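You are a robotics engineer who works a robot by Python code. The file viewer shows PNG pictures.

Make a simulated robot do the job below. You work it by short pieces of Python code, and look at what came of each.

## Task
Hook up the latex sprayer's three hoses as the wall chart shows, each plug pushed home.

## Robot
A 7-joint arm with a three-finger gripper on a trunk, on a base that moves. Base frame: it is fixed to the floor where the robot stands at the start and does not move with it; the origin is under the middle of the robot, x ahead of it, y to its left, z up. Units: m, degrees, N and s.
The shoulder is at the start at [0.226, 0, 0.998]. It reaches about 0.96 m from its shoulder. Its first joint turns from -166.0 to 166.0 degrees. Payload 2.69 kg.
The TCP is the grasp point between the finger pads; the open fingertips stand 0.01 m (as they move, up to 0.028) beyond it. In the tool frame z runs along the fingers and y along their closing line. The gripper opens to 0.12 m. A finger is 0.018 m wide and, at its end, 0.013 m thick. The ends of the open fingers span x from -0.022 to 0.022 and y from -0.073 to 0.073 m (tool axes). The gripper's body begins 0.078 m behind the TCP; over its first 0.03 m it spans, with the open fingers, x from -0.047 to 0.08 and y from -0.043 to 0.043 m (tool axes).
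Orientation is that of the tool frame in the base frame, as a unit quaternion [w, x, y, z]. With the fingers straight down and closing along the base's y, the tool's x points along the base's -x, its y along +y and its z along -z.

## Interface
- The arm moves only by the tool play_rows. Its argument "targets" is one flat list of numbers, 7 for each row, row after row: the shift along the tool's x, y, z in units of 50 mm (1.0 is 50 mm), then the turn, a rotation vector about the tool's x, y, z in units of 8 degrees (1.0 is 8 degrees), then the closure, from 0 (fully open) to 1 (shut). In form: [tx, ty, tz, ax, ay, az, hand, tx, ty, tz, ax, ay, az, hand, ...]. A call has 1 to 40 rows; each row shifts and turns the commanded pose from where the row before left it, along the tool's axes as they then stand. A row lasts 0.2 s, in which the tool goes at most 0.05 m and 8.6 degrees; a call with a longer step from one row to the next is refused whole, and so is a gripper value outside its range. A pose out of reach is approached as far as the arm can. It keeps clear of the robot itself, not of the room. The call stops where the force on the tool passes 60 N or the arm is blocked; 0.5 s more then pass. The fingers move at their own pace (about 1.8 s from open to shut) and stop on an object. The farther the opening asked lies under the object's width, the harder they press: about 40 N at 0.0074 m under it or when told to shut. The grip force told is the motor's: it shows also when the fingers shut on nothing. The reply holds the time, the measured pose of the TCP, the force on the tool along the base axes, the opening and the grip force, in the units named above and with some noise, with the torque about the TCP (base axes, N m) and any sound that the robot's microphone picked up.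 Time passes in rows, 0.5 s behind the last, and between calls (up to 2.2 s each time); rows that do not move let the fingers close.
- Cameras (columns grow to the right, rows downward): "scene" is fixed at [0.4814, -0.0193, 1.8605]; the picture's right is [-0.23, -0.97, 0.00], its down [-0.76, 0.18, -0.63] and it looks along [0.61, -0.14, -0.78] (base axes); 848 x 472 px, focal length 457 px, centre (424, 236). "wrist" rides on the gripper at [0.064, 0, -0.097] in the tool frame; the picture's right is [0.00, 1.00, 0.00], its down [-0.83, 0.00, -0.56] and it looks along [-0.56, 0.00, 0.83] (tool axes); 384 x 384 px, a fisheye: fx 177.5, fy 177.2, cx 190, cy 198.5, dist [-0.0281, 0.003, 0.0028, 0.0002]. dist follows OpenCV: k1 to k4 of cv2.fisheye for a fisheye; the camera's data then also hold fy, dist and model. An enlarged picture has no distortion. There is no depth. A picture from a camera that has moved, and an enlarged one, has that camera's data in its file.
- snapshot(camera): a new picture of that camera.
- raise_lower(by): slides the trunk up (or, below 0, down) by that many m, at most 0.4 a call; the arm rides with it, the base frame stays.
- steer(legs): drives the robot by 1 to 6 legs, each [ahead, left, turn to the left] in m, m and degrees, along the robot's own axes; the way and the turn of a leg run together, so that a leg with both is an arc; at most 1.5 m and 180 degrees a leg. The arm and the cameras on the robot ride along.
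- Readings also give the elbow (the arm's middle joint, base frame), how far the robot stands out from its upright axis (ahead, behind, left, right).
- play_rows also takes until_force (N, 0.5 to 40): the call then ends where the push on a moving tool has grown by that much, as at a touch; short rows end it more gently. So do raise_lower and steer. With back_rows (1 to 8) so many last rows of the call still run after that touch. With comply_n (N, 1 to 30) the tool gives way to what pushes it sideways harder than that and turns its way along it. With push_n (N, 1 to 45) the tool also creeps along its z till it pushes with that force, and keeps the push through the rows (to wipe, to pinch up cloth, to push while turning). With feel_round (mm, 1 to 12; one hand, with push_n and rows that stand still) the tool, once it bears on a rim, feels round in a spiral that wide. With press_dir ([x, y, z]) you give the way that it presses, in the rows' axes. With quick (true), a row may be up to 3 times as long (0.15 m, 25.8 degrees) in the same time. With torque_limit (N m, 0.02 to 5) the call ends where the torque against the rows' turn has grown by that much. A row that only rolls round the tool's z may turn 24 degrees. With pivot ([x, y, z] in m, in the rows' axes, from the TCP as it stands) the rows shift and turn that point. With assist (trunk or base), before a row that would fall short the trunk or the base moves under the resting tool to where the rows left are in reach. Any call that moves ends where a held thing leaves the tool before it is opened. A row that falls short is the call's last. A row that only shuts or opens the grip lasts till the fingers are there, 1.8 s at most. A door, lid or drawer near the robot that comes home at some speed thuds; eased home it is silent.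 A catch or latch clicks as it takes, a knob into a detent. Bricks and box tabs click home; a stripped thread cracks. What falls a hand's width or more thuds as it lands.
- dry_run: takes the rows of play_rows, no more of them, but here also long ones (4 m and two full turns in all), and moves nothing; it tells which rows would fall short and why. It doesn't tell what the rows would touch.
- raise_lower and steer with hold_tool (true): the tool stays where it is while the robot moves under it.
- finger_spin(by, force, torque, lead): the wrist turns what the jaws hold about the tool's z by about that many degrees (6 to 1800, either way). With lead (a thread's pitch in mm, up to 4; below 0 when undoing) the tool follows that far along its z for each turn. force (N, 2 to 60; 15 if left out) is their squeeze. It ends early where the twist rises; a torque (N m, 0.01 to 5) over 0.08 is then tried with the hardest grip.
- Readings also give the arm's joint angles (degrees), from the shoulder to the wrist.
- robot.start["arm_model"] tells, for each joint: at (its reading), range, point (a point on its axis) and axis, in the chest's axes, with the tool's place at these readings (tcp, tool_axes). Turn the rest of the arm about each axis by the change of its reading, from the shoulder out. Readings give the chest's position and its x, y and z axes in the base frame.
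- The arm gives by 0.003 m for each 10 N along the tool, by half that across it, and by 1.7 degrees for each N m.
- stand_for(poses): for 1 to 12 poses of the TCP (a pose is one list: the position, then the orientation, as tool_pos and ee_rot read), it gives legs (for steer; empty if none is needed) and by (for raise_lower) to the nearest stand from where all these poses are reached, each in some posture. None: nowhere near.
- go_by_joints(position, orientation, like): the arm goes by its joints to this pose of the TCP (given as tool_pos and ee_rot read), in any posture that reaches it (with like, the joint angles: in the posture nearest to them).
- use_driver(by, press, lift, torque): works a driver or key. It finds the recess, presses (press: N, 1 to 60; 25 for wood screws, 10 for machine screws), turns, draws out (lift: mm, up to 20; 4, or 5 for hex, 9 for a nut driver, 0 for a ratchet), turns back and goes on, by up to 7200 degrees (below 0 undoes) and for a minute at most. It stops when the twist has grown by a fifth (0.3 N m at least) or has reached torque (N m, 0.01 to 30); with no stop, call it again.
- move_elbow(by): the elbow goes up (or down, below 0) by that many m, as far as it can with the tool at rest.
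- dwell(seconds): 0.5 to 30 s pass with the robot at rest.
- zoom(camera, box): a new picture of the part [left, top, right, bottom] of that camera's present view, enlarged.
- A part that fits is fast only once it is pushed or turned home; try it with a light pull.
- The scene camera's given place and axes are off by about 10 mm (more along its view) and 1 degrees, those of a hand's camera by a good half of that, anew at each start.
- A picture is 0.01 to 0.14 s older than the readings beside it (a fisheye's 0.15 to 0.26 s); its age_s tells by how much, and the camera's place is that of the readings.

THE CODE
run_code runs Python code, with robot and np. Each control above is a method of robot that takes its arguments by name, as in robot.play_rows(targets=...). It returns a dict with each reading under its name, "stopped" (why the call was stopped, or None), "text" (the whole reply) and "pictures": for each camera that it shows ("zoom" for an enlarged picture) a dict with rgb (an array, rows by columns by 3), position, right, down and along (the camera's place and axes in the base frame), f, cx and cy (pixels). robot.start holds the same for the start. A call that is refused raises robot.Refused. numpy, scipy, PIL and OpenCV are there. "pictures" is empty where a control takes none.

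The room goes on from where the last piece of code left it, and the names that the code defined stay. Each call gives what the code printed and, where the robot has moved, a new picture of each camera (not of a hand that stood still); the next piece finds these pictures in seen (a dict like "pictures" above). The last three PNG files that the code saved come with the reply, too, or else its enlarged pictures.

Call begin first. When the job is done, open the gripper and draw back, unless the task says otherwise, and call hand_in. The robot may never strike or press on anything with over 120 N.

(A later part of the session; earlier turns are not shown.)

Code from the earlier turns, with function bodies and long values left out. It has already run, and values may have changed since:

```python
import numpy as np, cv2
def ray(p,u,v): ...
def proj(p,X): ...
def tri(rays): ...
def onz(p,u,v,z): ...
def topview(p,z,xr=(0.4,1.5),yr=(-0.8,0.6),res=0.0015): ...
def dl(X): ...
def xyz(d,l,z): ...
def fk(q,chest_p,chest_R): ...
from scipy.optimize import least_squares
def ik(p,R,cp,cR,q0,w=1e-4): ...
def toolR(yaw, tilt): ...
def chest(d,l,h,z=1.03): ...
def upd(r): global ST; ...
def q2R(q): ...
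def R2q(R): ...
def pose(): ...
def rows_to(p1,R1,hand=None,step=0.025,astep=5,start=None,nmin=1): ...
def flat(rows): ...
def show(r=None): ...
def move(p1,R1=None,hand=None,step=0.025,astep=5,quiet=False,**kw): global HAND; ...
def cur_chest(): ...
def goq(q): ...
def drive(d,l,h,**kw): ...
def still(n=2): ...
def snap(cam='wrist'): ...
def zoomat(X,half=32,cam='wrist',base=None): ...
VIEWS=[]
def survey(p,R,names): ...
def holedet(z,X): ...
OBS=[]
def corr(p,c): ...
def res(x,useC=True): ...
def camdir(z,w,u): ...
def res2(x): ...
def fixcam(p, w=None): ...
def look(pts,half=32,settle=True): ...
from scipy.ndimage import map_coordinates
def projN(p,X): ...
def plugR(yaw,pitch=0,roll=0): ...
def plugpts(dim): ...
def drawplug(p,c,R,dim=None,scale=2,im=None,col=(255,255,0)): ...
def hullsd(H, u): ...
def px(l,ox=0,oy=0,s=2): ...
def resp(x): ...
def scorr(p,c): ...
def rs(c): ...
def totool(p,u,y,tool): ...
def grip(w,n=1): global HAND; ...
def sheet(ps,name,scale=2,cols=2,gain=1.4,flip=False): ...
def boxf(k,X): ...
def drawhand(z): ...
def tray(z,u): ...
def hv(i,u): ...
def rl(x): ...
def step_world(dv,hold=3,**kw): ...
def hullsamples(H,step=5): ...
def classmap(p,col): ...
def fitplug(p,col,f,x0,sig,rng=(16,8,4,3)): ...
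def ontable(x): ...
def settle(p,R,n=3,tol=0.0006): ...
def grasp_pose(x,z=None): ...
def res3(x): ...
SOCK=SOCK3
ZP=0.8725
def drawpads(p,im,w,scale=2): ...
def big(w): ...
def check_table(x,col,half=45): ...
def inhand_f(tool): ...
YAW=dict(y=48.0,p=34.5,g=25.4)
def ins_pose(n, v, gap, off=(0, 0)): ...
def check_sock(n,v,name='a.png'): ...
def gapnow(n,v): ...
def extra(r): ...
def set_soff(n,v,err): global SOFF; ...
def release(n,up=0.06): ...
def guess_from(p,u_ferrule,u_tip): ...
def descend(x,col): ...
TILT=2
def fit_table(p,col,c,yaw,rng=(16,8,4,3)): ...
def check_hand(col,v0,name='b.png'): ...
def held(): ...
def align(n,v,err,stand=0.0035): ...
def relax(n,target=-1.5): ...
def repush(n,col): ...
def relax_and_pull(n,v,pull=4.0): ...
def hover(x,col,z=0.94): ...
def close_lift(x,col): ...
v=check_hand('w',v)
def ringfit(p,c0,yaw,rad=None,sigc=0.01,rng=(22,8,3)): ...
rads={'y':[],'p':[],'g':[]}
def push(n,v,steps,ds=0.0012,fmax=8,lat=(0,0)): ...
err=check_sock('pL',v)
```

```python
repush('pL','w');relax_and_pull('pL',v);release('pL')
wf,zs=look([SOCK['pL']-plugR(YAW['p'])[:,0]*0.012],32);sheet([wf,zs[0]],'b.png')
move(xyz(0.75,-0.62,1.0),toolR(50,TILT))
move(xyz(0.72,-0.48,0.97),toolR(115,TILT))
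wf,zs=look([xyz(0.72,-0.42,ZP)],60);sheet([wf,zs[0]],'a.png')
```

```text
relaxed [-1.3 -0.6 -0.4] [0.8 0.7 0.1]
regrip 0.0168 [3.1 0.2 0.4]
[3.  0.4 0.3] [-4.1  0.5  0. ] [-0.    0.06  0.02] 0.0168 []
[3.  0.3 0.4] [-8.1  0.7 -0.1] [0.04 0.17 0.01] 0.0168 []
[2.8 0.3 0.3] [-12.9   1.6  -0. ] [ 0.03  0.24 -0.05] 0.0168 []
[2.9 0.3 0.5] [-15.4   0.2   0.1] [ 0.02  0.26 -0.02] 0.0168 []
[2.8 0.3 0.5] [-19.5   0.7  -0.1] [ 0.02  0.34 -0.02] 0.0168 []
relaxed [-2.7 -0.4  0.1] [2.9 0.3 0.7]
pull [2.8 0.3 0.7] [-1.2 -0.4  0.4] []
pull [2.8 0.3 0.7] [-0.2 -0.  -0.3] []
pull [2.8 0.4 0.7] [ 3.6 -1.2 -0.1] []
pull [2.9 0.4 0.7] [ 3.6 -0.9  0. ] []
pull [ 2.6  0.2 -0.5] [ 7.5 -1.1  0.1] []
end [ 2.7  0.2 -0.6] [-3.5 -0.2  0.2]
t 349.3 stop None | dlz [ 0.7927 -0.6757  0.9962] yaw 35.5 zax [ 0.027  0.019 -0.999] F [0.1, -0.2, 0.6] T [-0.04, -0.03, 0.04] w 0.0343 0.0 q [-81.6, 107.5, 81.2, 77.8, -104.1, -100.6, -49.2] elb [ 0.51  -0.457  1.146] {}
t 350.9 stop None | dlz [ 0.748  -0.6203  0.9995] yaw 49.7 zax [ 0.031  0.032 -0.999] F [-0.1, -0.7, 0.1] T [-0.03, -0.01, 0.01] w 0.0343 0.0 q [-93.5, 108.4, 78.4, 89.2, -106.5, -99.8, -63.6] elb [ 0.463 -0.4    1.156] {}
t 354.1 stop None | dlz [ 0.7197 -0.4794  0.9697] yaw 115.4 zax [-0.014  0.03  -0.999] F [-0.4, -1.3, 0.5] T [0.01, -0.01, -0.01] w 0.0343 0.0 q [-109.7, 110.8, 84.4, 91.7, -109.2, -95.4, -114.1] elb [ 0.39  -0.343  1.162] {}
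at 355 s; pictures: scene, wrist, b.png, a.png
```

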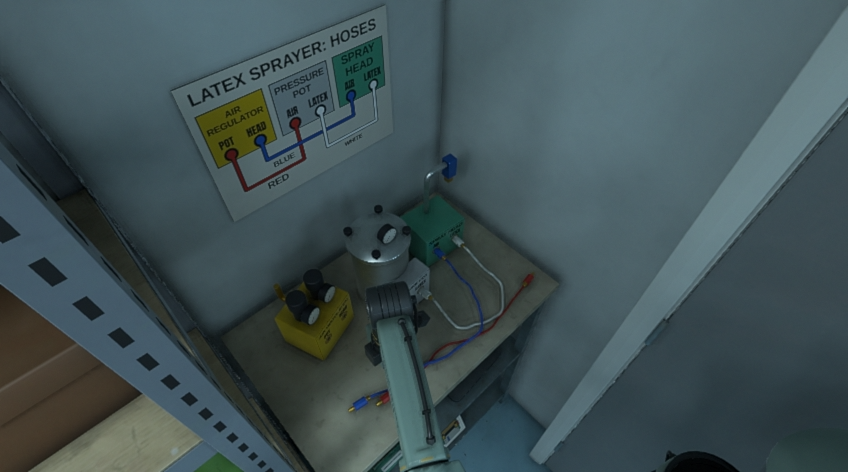

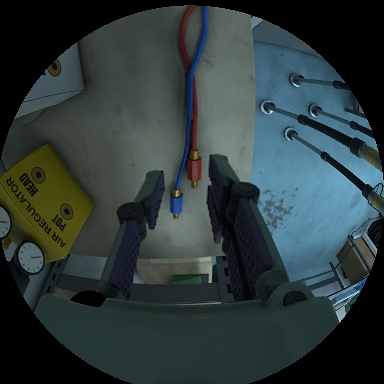

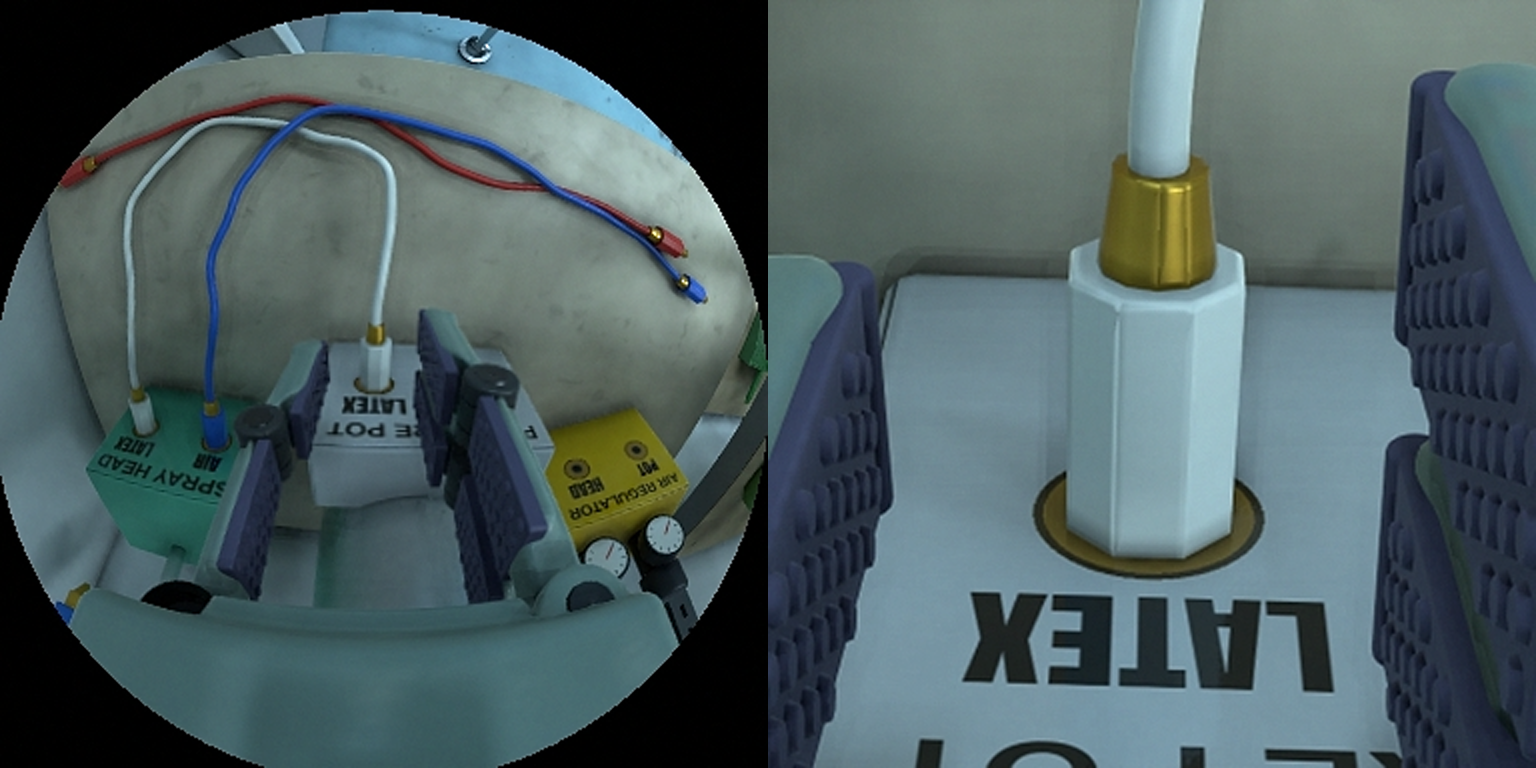

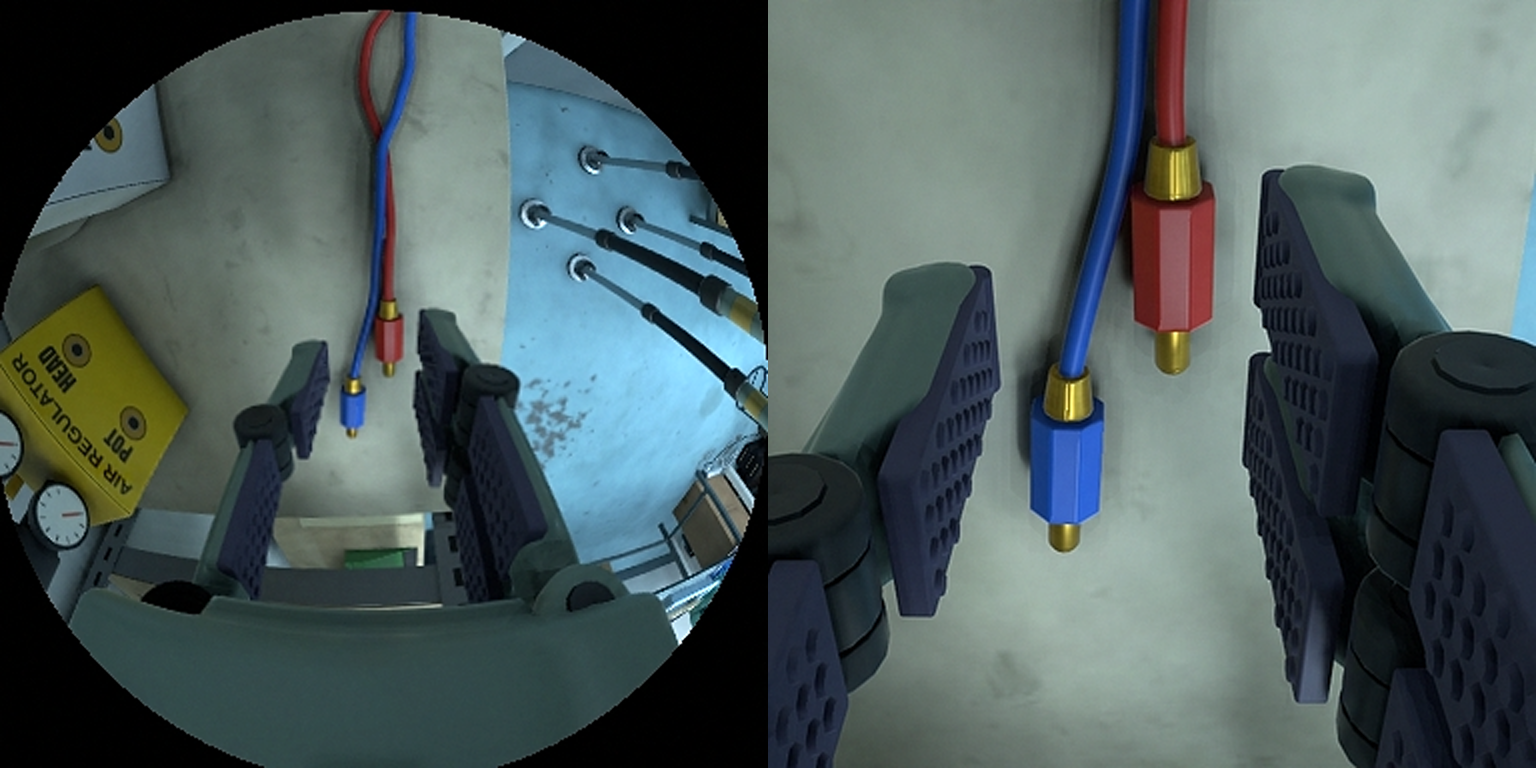

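```python
xr=guess_from(zs[0],((1173-768)/2,143/2),((1172-768)/2,372/2));xr=fit_table(zs[0],'r',xr[:2],xr[2],rng=(12,6,3))
x=guess_from(zs[0],((1071-768)/2,371/2),((1064-768)/2,550/2));x=fit_table(zs[0],'b',x[:2],x[2],rng=(12,6,3))
print('red tip in blue frame',plugR(x[2]).T@(ontable(xr)[0]+plugR(xr[2])[:,0]*0.014-ontable(x)[0]))
im=drawplug(zs[0],*ontable(xr));im=drawplug(zs[0],*ontable(x),im=im);sheet([im],'b.png',1,1,1)
x=hover(x,'b')
```

```text
plug [  0.8383  -0.0169 117.3992   0.8725   0.    ] [ 0.7138 -0.44    0.8725] (47, 21, 0.679528079410872)
plug [  0.8386   0.0408 112.3623   0.8725   0.    ] [ 0.7433 -0.3905  0.8725] (40, 14, 0.4528176112986273)
red tip in blue frame [-0.0393  0.0234  0.    ]
t 355.8 stop None | dlz [ 0.7381 -0.4139  0.9389] yaw 112.3 zax [-0.015  0.032 -0.999] F [-0.1, -0.3, -0.3] T [-0.02, -0.02, 0.02] w 0.0343 0.1 q [-110.6, 107.0, 87.7, 84.2, -104.9, -94.3, -101.5] elb [ 0.39  -0.331  1.142] {}
plug [  0.8372   0.0403 112.2803   0.8725   0.    ] [ 0.7418 -0.3902  0.8725] (110, 48, 0.8576509293544063)
at 356 s; pictures: scene, wrist, b.png, a.png
```

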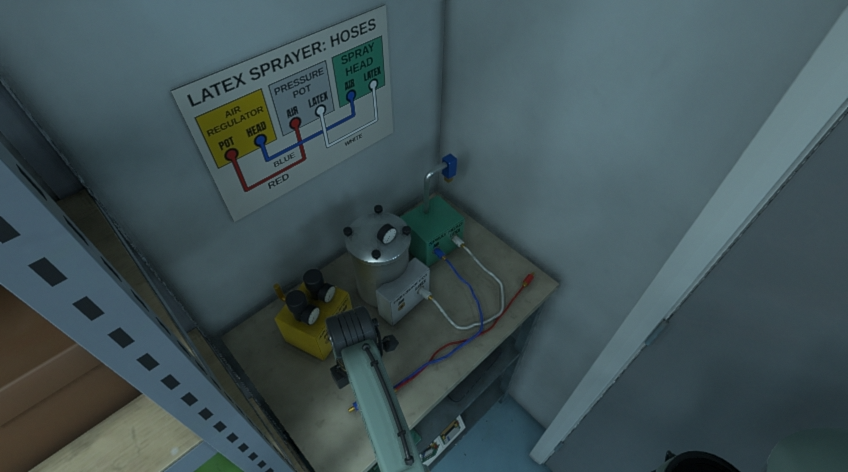

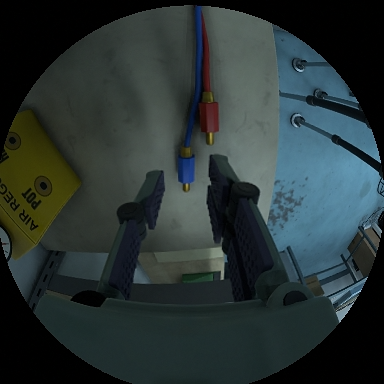

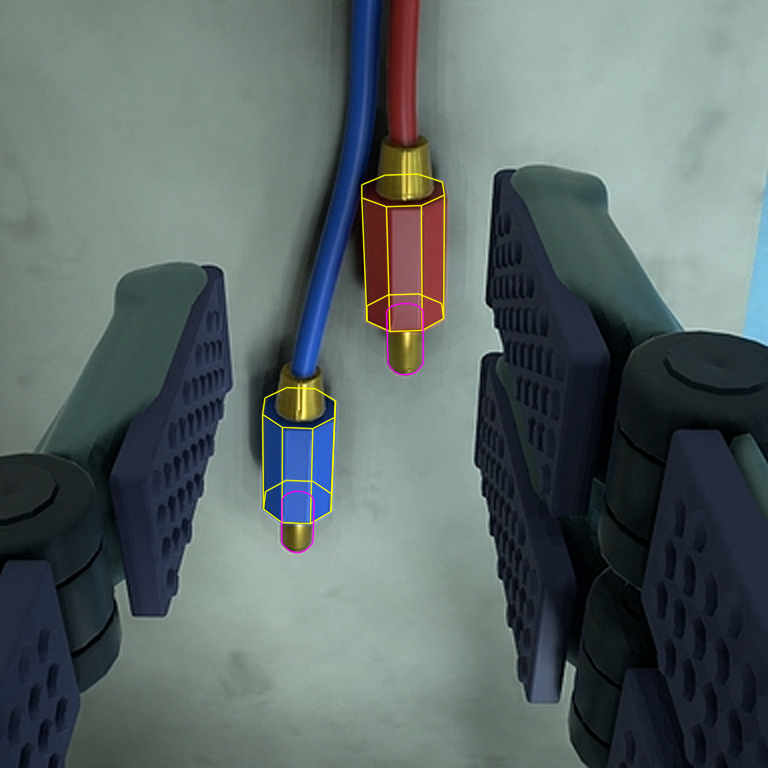

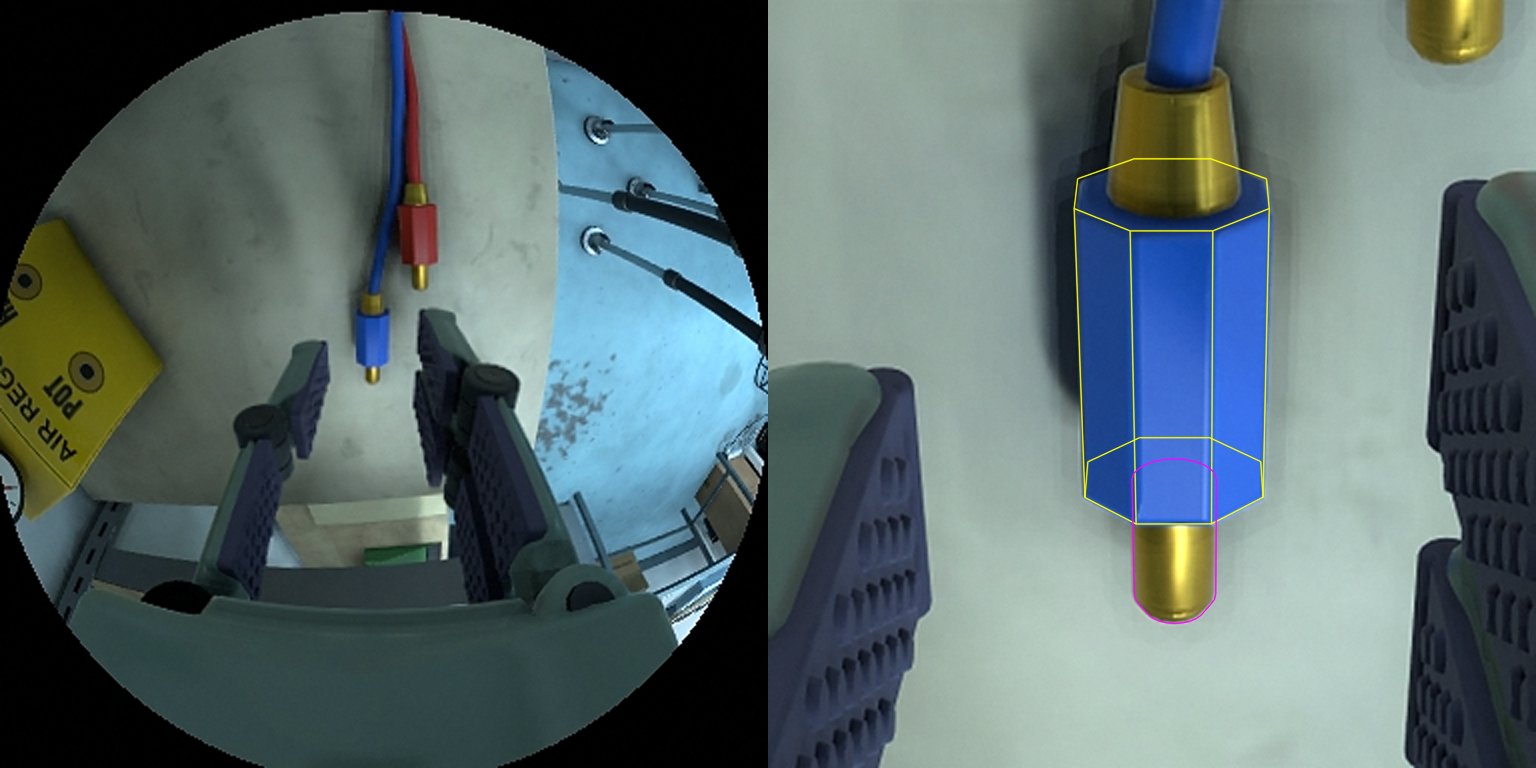

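```python
grip(0.028);BACK=0.0140
x,e=descend(x,'b')
grip(0.0,1);still(3);show()
Rp=plugR(x[2]);tp,Rt=pose()
for i in range(3): step_world([0,0,0.002],hold=1);held()
t2=tp+Rp@[-0.004,-0.035,0];move(t2+[0,0,0.006],Rt,step=0.004);held()
move(t2+[0,0,0.0005],Rt,step=0.002,until_force=4)
grip(0.030);still(2)
x[:2]+=(pose()[0]-tp)[:2]
BACK=0.0234
x=check_table(x,'b')
```

```text
plug [  0.8378   0.041  112.4888   0.8725   0.    ] [ 0.7426 -0.3899  0.8725] (105, 39, 0.5455982088927556)
t 360.1 stop None | dlz [ 0.7395 -0.4049  0.8917] yaw 112.7 zax [-0.014  0.033 -0.999] F [0.1, -0.7, 0.3] T [0.0, -0.01, -0.02] w 0.0284 0.1 q [-111.3, 102.9, 90.0, 85.7, -100.9, -91.3, -102.0] elb [ 0.388 -0.324  1.114] {}
plug [  0.8384   0.0401 111.9668   0.8725   0.    ] [ 0.7427 -0.3909  0.8725] (85, 38, 0.5283374431065226)
err [ 0.2    -1.1506 -2.1   ] [-0.17, -0.05, -0.01]
plug [  0.8372   0.0406 112.1459   0.8725   0.    ] [ 0.7419 -0.39    0.8725] (91, 38, 0.5965362841075148)
err [-0.4219  0.2984 -0.3   ] [0.04, 0.09, -0.01]
t 363.5 stop None | dlz [ 0.7402 -0.4034  0.8899] yaw 111.9 zax [-0.013  0.031 -0.999] F [0.0, -0.7, 0.1] T [0.0, 0.02, 0.01] w 0.017 40.0 q [-111.1, 103.6, 90.9, 85.4, -101.7, -90.6, -100.9] elb [ 0.39  -0.323  1.115] {}
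t 367.3 stop None | dlz [ 0.7738 -0.4113  0.8958] yaw 111.9 zax [-0.013  0.031 -0.999] F [-0.2, 0.6, -0.1] T [0.01, 0.01, -0.02] w 0.017 40.2 q [-105.2, 103.0, 91.1, 77.4, -101.0, -92.2, -99.0] elb [ 0.421 -0.343  1.112] {}
t 368.2 stop None | dlz [ 0.7733 -0.4127  0.8907] yaw 111.9 zax [-0.013  0.031 -0.999] F [-0.7, -0.6, 0.1] T [-0.01, 0.0, -0.02] w 0.017 39.7 q [-105.2, 102.6, 91.2, 77.9, -100.6, -91.8, -99.4] elb [ 0.418 -0.34   1.109] {}
plug [ 0.8736  0.0517 95.3877  0.8725  0.    ] [ 0.7789 -0.3989  0.8725] (95, 31, 0.766726162095452)
in tool [-0.0138 -0.0035  0.0187] [0.33, -0.42, -0.19]
at 370 s; pictures: scene, wrist, a.png
```

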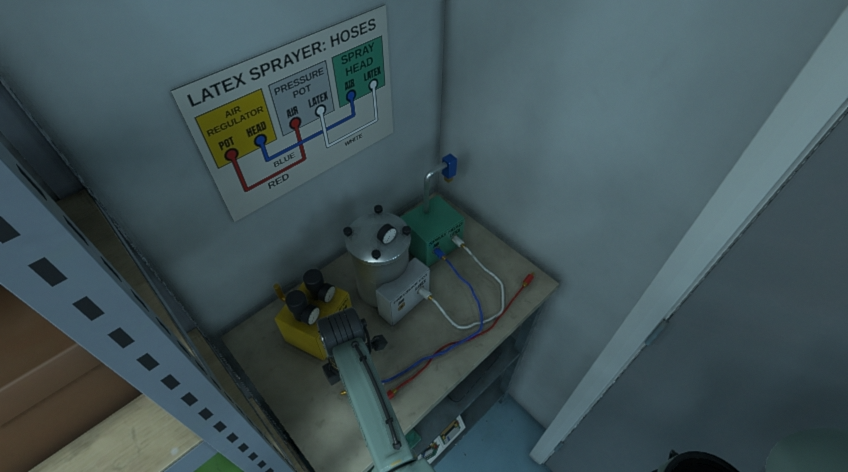

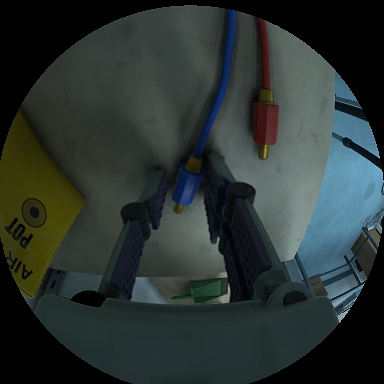

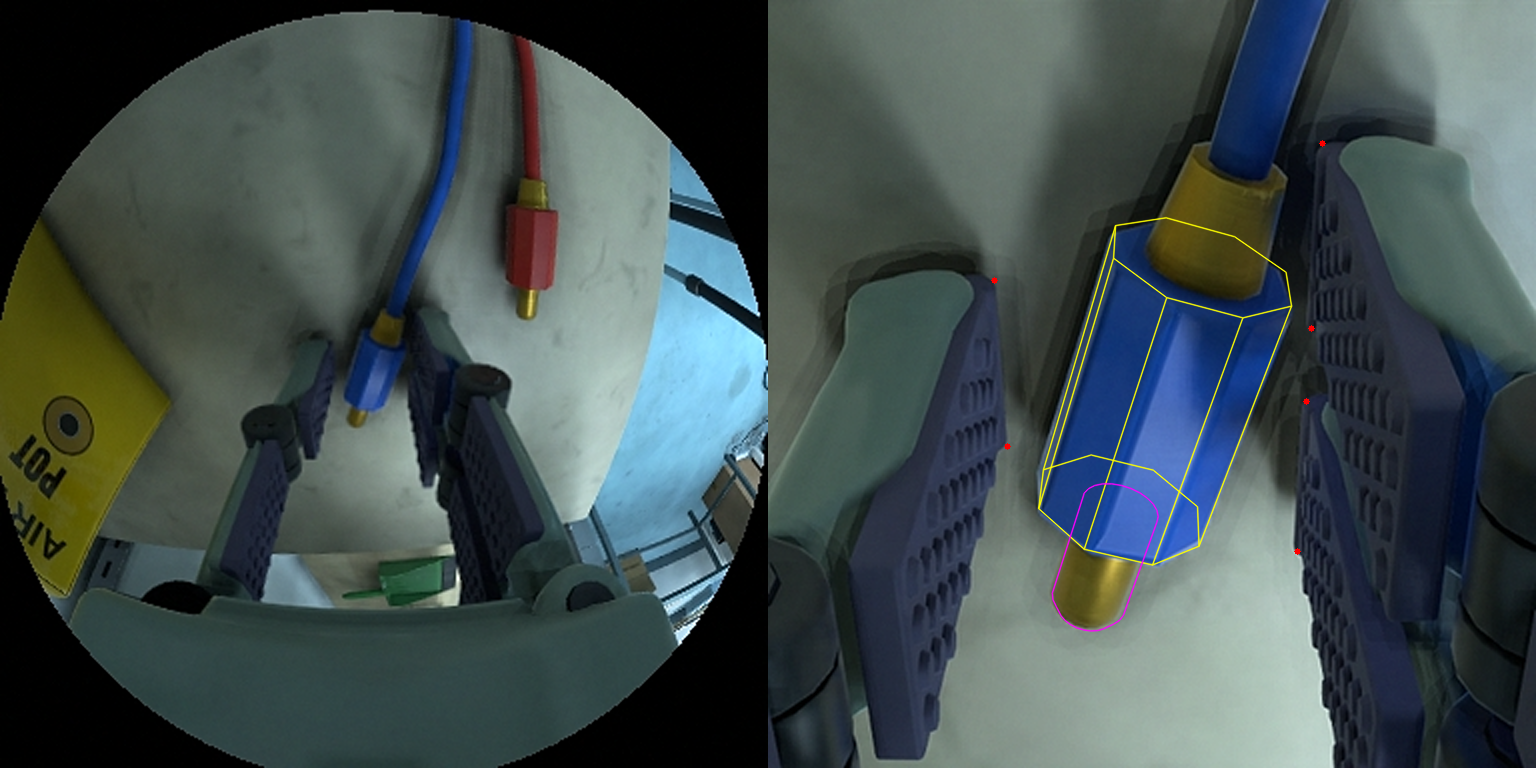

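```python
tp,Rt=pose();move(tp+[0,0,0.03],Rt,step=0.006)
x=hover(x,'b',0.925)
x,e=descend(x,'b')
if np.abs(e).max()<0.0018: v=close_lift(x,'b')
```

```text
t 371.5 stop None | dlz [ 0.7741 -0.4135  0.921 ] yaw 111.9 zax [-0.013  0.031 -0.999] F [-0.7, 0.1, 0.1] T [0.0, -0.02, 0.01] w 0.0297 0.2 q [-104.9, 105.1, 90.1, 76.4, -102.7, -93.7, -98.5] elb [ 0.419 -0.348  1.125] {}
t 372.7 stop None | dlz [ 0.7678 -0.4205  0.9253] yaw 95.4 zax [-0.003  0.038 -0.999] F [0.1, -0.1, -0.4] T [0.04, -0.02, 0.0] w 0.0297 0.0 q [-105.9, 104.2, 87.8, 78.9, -101.4, -94.5, -83.8] elb [ 0.418 -0.343  1.12 ] {}
plug [ 0.8734  0.0512 94.9405  0.8725  0.    ] [ 0.7786 -0.3991  0.8725] (118, 43, 0.5175772265321257)
plug [ 0.8741  0.0522 94.7976  0.8725  0.    ] [ 0.7796 -0.3987  0.8725] (101, 28, 0.4489049376593641)
t 375.9 stop None | dlz [ 0.7688 -0.422   0.8905] yaw 94.7 zax [-0.002  0.04  -0.999] F [0.7, -0.3, -0.5] T [0.02, 0.01, 0.0] w 0.0297 0.0 q [-106.2, 102.1, 90.0, 80.7, -99.8, -91.6, -84.0] elb [ 0.414 -0.337  1.107] {}
plug [ 0.8746  0.0495 95.044   0.8725  0.    ] [ 0.7787 -0.4012  0.8725] (90, 24, 0.44938764510855833)
err [-0.3757 -0.1299 -1.1   ] [-0.14, 0.18, 0.28]
plug [ 0.8738  0.0521 95.1307  0.8725  0.    ] [ 0.7793 -0.3986  0.8725] (96, 23, 0.47048207288924004)
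err [ 0.8525 -0.132  -1.4   ] [0.22, -0.1, -0.24]
plug [ 0.8753  0.0521 95.1672  0.8725  0.    ] [ 0.7806 -0.3994  0.8725] (97, 24, 0.4431662871090509)
err [-0.3144  0.1655 -0.1   ] [-0.09, 0.13, 0.04]
t 380.0 stop None | dlz [ 0.7707 -0.4201  0.8898] yaw 95.2 zax [-0.004  0.034 -0.999] F [-0.2, 1.0, 0.1] T [-0.02, 0.03, -0.01] w 0.0173 40.2 q [-106.1, 101.9, 90.1, 80.2, -99.8, -91.8, -84.2] elb [ 0.417 -0.341  1.106] {}
[-0.45, -0.55, -0.95] 0.0173 39.7 []
[0.15, 0.39, -0.09] 0.0173 40.2 []
[-0.32, 0.07, -0.33] 0.0173 40.1 []
t 383.8 stop None | dlz [ 0.7685 -0.4199  0.9146] yaw 95.2 zax [-0.004  0.034 -0.999] F [-0.8, -0.5, 0.7] T [-0.03, 0.02, 0.0] w 0.0173 40.4 q [-105.7, 103.9, 88.9, 78.9, -101.5, -93.5, -83.6] elb [ 0.417 -0.34   1.121] {}
in hand [ 0.0233 -0.     -0.0173 -0.1007 -0.5     0.    ] (106, 31, 0.512425000356771) 0.0173 [-0.04, -0.19, -0.44]
at 384 s; pictures: scene, wrist, a.png, b.png
```

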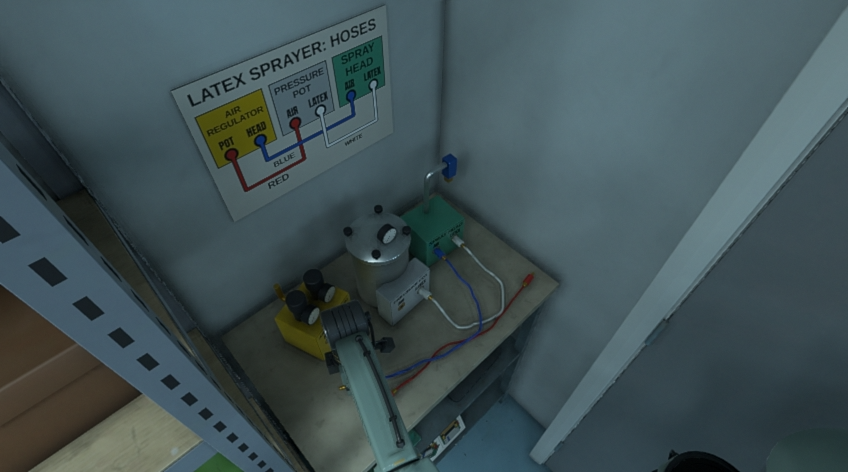

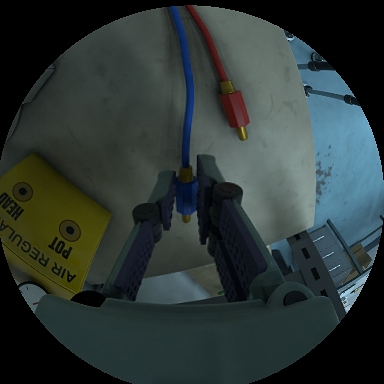

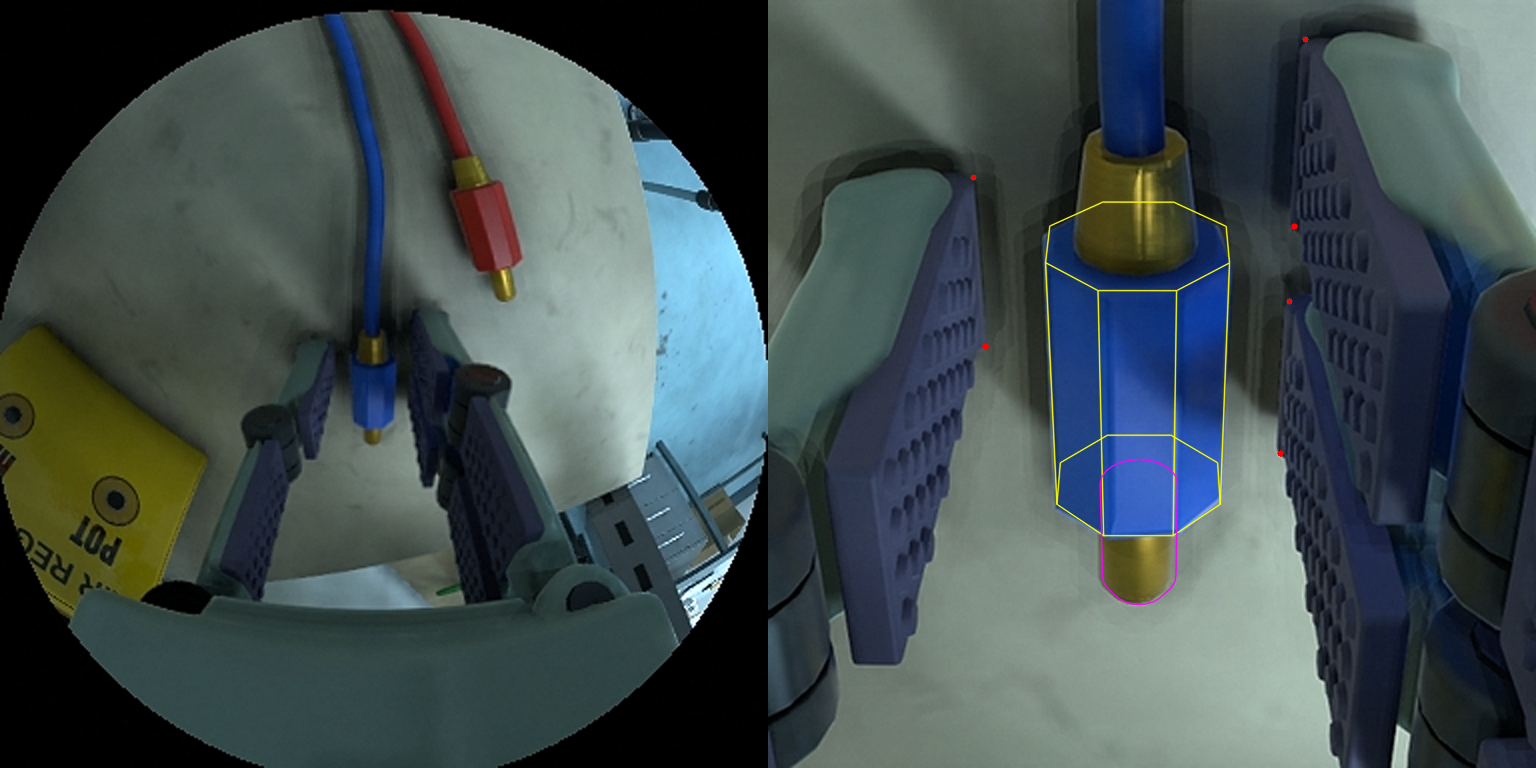

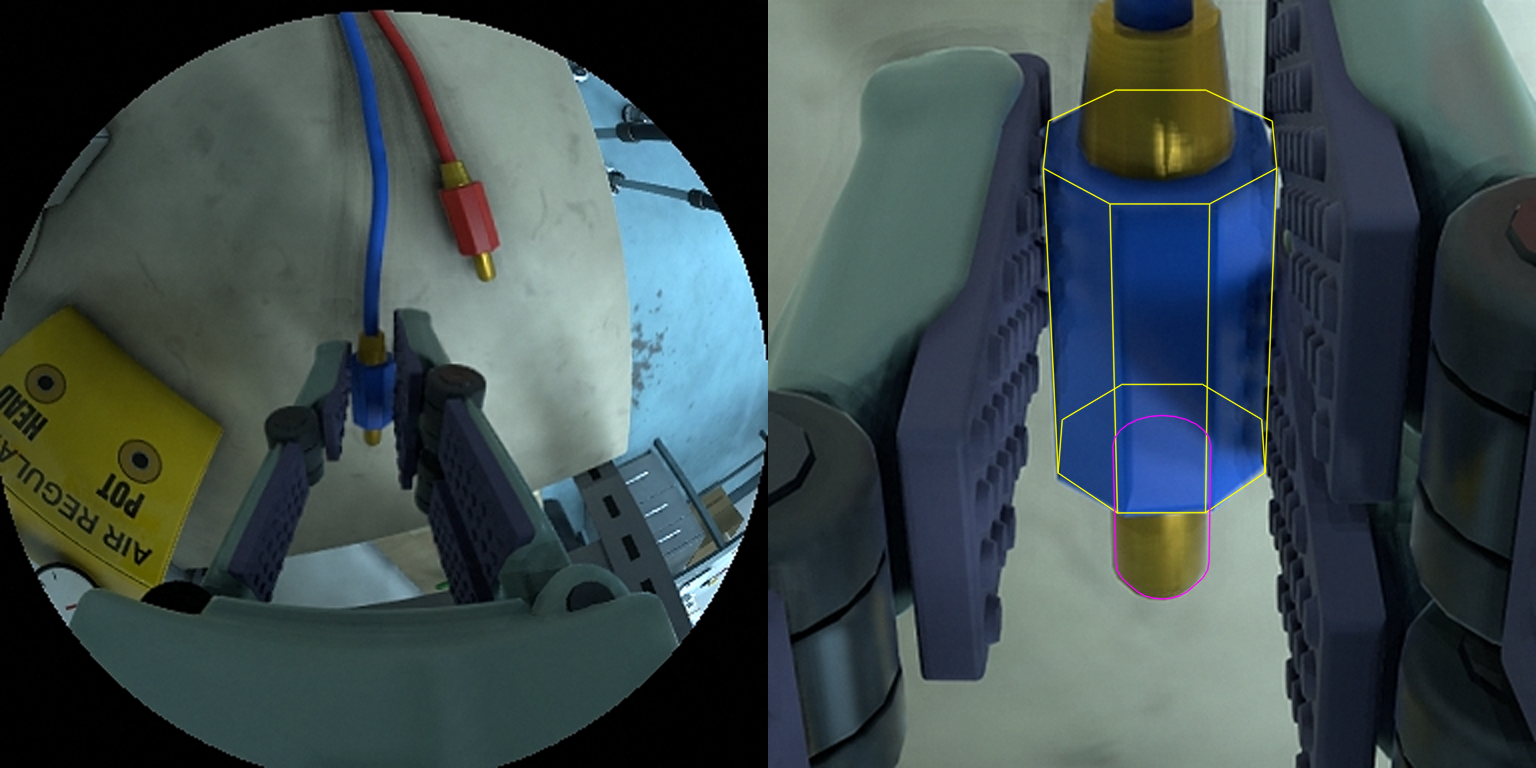

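```python
v[:3]+=[0.0004,0,-0.0004]
move(xyz(0.78,-0.45,0.945),toolR(75,TILT),step=0.008,astep=3);held()
move(xyz(0.81,-0.51,0.945),toolR(50,TILT),step=0.008,astep=3);held()
p,R=ins_pose('yH',v,0.04);move(p,R,step=0.008,astep=3,until_force=5);held()
v=check_hand('b',v)
p,R=ins_pose('yH',v,0.022,(0,0.0));move(p,R,step=0.005,until_force=4);held()
err=check_sock('yH',v)
```

```text
t 386.0 stop None | dlz [ 0.7818 -0.4492  0.9456] yaw 75.0 zax [ 0.008  0.032 -0.999] F [0.0, 0.0, 0.7] T [0.0, 0.0, -0.01] w 0.0173 39.8 q [-102.2, 105.1, 86.3, 77.1, -102.2, -96.1, -65.8] elb [ 0.431 -0.356  1.129] {}
t 388.3 stop None | dlz [ 0.8098 -0.5098  0.9452] yaw 49.7 zax [ 0.023  0.026 -0.999] F [-0.5, 0.6, -0.1] T [0.0, 0.01, 0.01] w 0.0173 39.5 q [-94.7, 103.9, 85.2, 74.0, -100.8, -96.8, -45.2] elb [ 0.469 -0.388  1.121] {}
t 390.1 stop None | dlz [ 0.8404 -0.5165  0.9346] yaw 48.2 zax [ 0.024  0.03  -0.999] F [0.4, 0.5, 0.0] T [0.01, 0.02, 0.0] w 0.0173 40.2 q [-88.9, 102.6, 86.5, 65.6, -98.5, -96.7, -40.7] elb [ 0.491 -0.412  1.112] {}
in hand [ 0.0236  0.0001 -0.0177  0.6231 -0.5     0.    ] (78, 0, 0.9730718139643244) 0.0173 [-0.26, -0.11, -0.75]
t 392.1 stop None | dlz [ 0.8621 -0.5113  0.9372] yaw 47.8 zax [ 0.026  0.036 -0.999] F [0.3, -0.6, -0.8] T [0.0, 0.01, 0.01] w 0.0173 40.3 q [-85.3, 103.0, 88.3, 58.3, -98.5, -96.4, -36.3] elb [ 0.505 -0.431  1.112] {}
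socket seen - map [ 6.3897 -1.1482 -2.8154] (99, 0.10066183883655766) | socket - tip (mm) [12.3867  0.502  -3.7653]
at 393 s; pictures: scene, wrist, b.png, a.png
```

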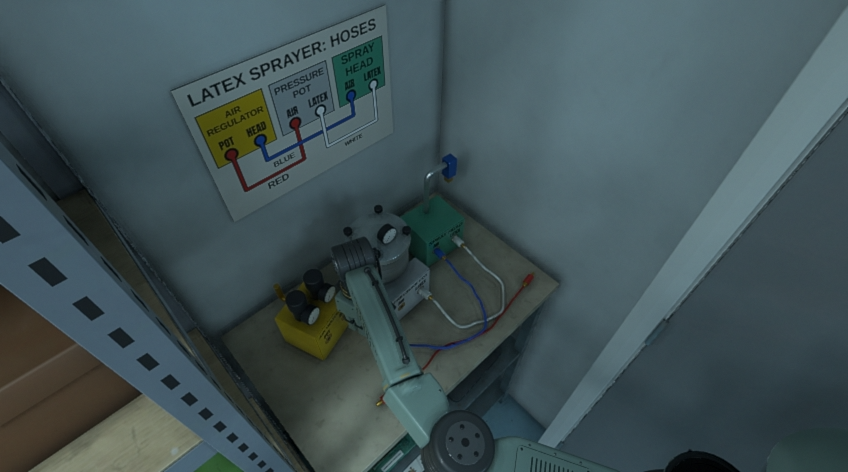

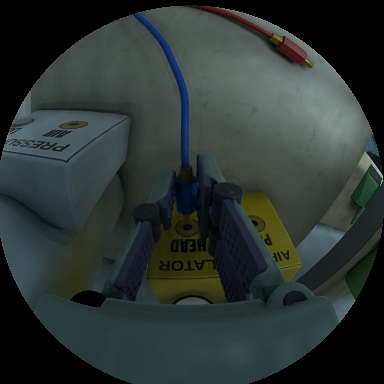

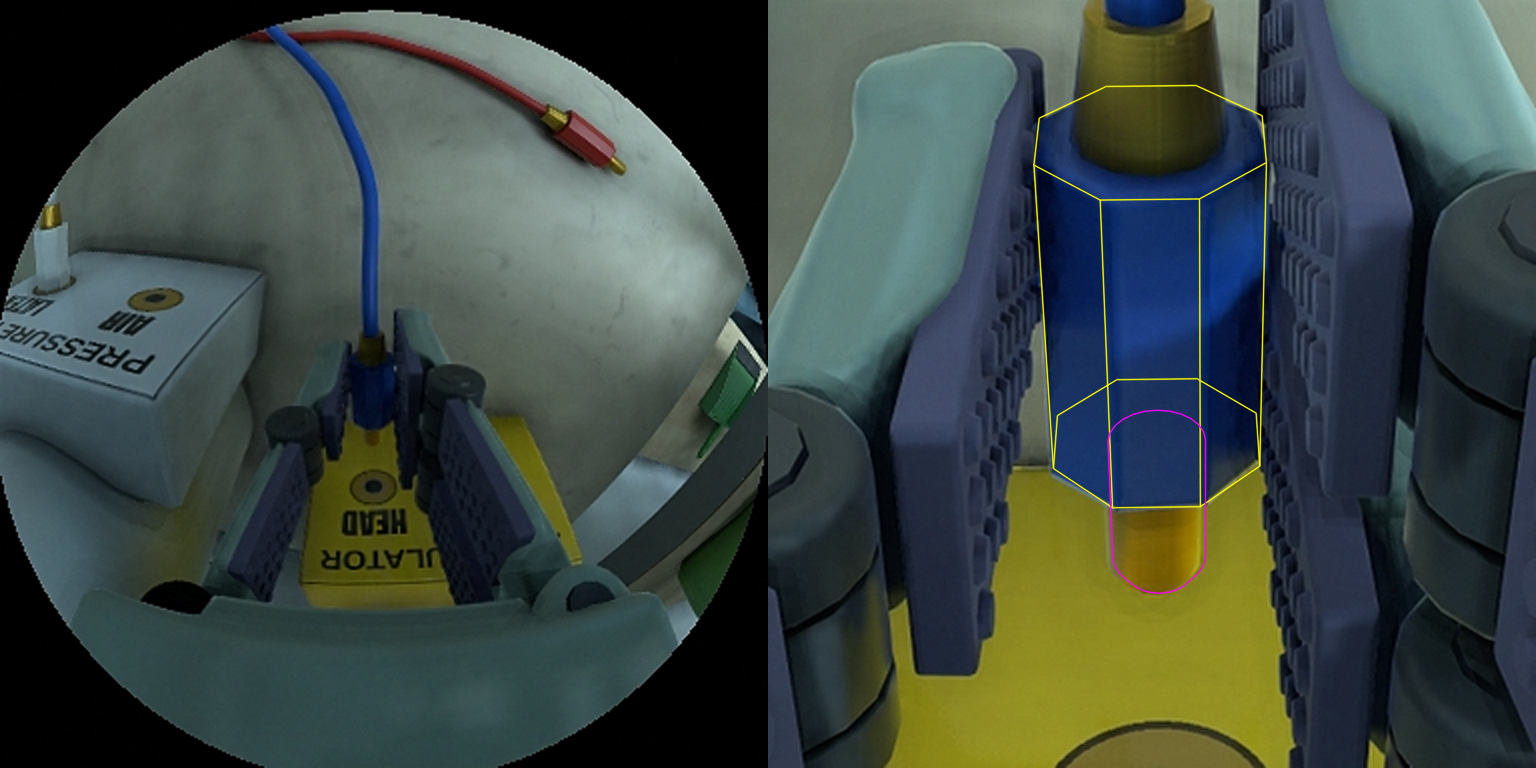

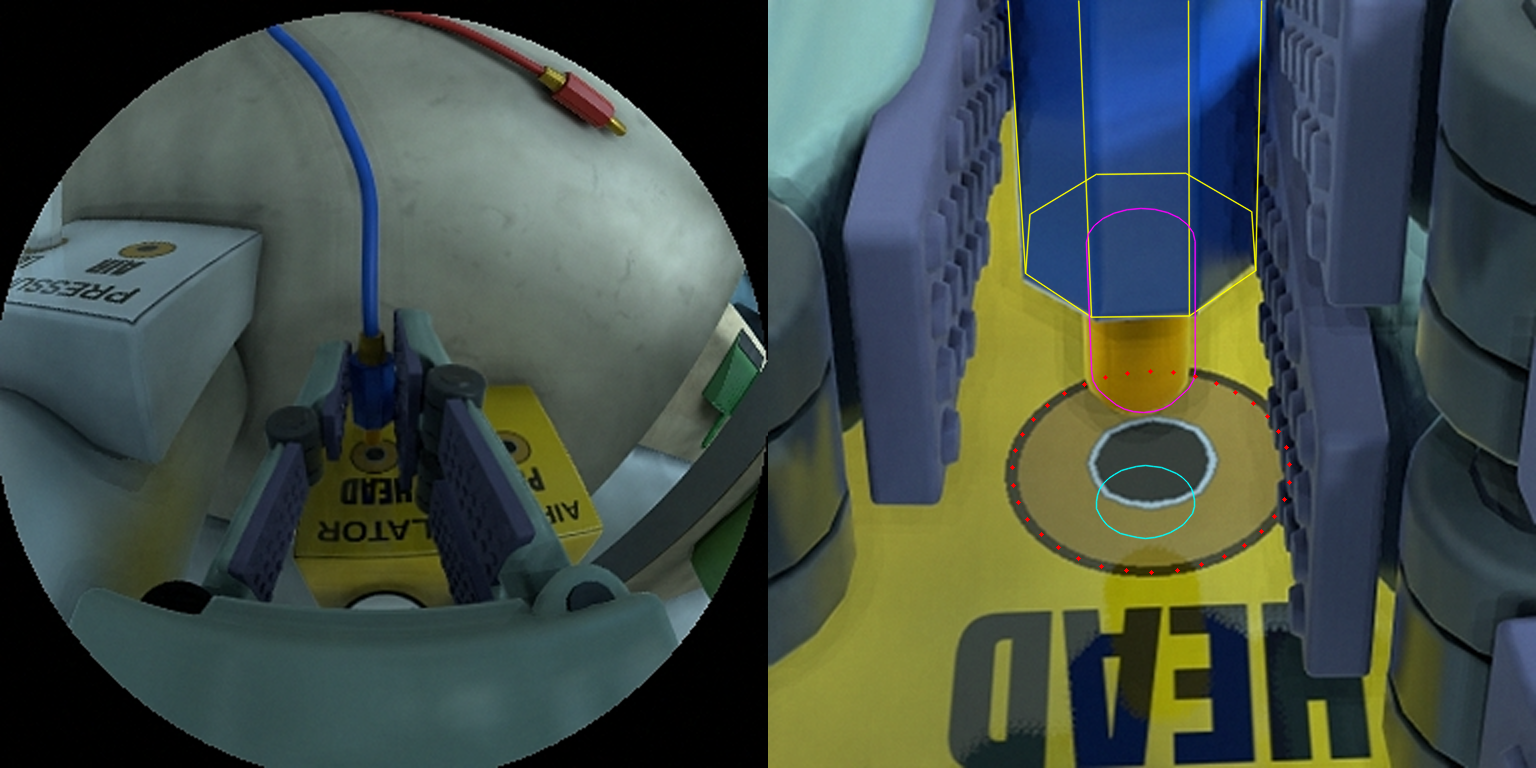

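```python
import inspect
_src=open('/dev/null').read()
def ringfit(p,c0,yaw,rad=None,sigc=0.01,rng=(26,8,3)):
    Rb=plugR(yaw);g0=cv2.GaussianBlur(p['rgb'].astype(np.float32),(0,0),0.6);g=np.log(g0+6);m=g[...,0]*.5+g[...,1]*.5;cb=classmap(p,'brass');lin=g0@np.array([.3,.59,.11],np.float32)
    purple=((g0[...,2]>g0[...,1]*1.15)|(g0[...,0]>g0[...,1]*1.7)).astype(np.float32)
    a=np.radians(np.arange(0,360,3));U=np.stack([0*a,np.cos(a),np.sin(a)],1)@Rb.T
    x=np.r_[c0,rad or 0.0113];x0=x.copy()
    for k in rng:
        P=projN(p,x[:3]+U*x[3]);T=np.roll(P,-1,0)-np.roll(P,1,0);N=np.stack([T[:,1],-T[:,0]],1);N/=np.linalg.norm(N,axis=1)[:,None]
        N*=np.sign(((P-P.mean(0))*N).sum(1))[:,None];pts=[]
        for u,n,ang in zip(P,N,np.degrees(a)):
            if k<5 and (ang<33 or ang>327): continue
            ts=np.arange(-k,k+.01,0.25);Q=u+ts[:,None]*n
            if Q.min()<8 or Q.max()>375: continue
            S=lambda o,mm=m:map_coordinates(mm,(Q+o*n)[:,::-1].T,order=1)
            sc=(np.minimum(S(-4.5),S(4.5))-S(0))*(S(-6,cb)>0.3)*(S(5,purple)<0.5);i=np.argmax(sc)
            if sc[i]>0.12 and 0<i<len(ts)-1:
                t2=np.arange(-7,7.01,0.1);pr=map_coordinates(lin,(Q[i]+t2[:,None]*n)[:,::-1].T,order=1);j=50+np.argmin(pr[50:91]);lo=pr[j]
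                hi0,hi1=pr[:8].mean(),pr[-8:].mean()
                l=np.where(pr[:j]>(lo+hi0)/2)[0];r_=np.where(pr[j:]>(lo+hi1)/2)[0]
                if len(l) and len(r_): pts.append(Q[i]+n*(t2[l[-1]]+t2[j+r_[0]])/2)
        if len(pts)<12: return None,0
        rays=np.array([ray(p,*u)[1] for u in pts]);o=p['position']
        def rr(x):
            t=((x[:3]-o)@Rb[:,0])/(rays@Rb[:,0]);X=o+rays*t[:,None]
            return np.r_[(np.linalg.norm(X-x[:3],axis=1)-x[3])/0.0001,(x[:3]-x0[:3])/sigc,(x[3]-x0[3])/(1e-6 if rad else 1),((x[:3]-x0[:3])@Rb[:,0])/(1 if rad else 1e-5)]
        s=least_squares(rr,x,x_scale=0.001,loss='soft_l1' if k>4 else 'cauchy');x=s.x
    return x,(len(pts),float(np.median(np.abs(s.fun[:len(pts)]))*0.1))
v[1]=0.0;v[3]=-0.1
err=check_sock('yH',v,'b.png')
step_world(plugR(YAW['y'])@np.array([err[0]-0.006,err[1],err[2]]),hold=1)
err=check_sock('yH',v)
```

```text
socket seen - map [ 7.2545 -1.2222 -3.5468] (82, 0.06320707851053836) | socket - tip (mm) [13.2516  0.6826 -4.5955]
socket seen - map [ 6.8334 -0.3205 -3.5697] (85, 0.06745849310983362) | socket - tip (mm) [ 6.1487 -0.2606  0.7816]
at 394 s; pictures: scene, wrist, b.png, a.png
```

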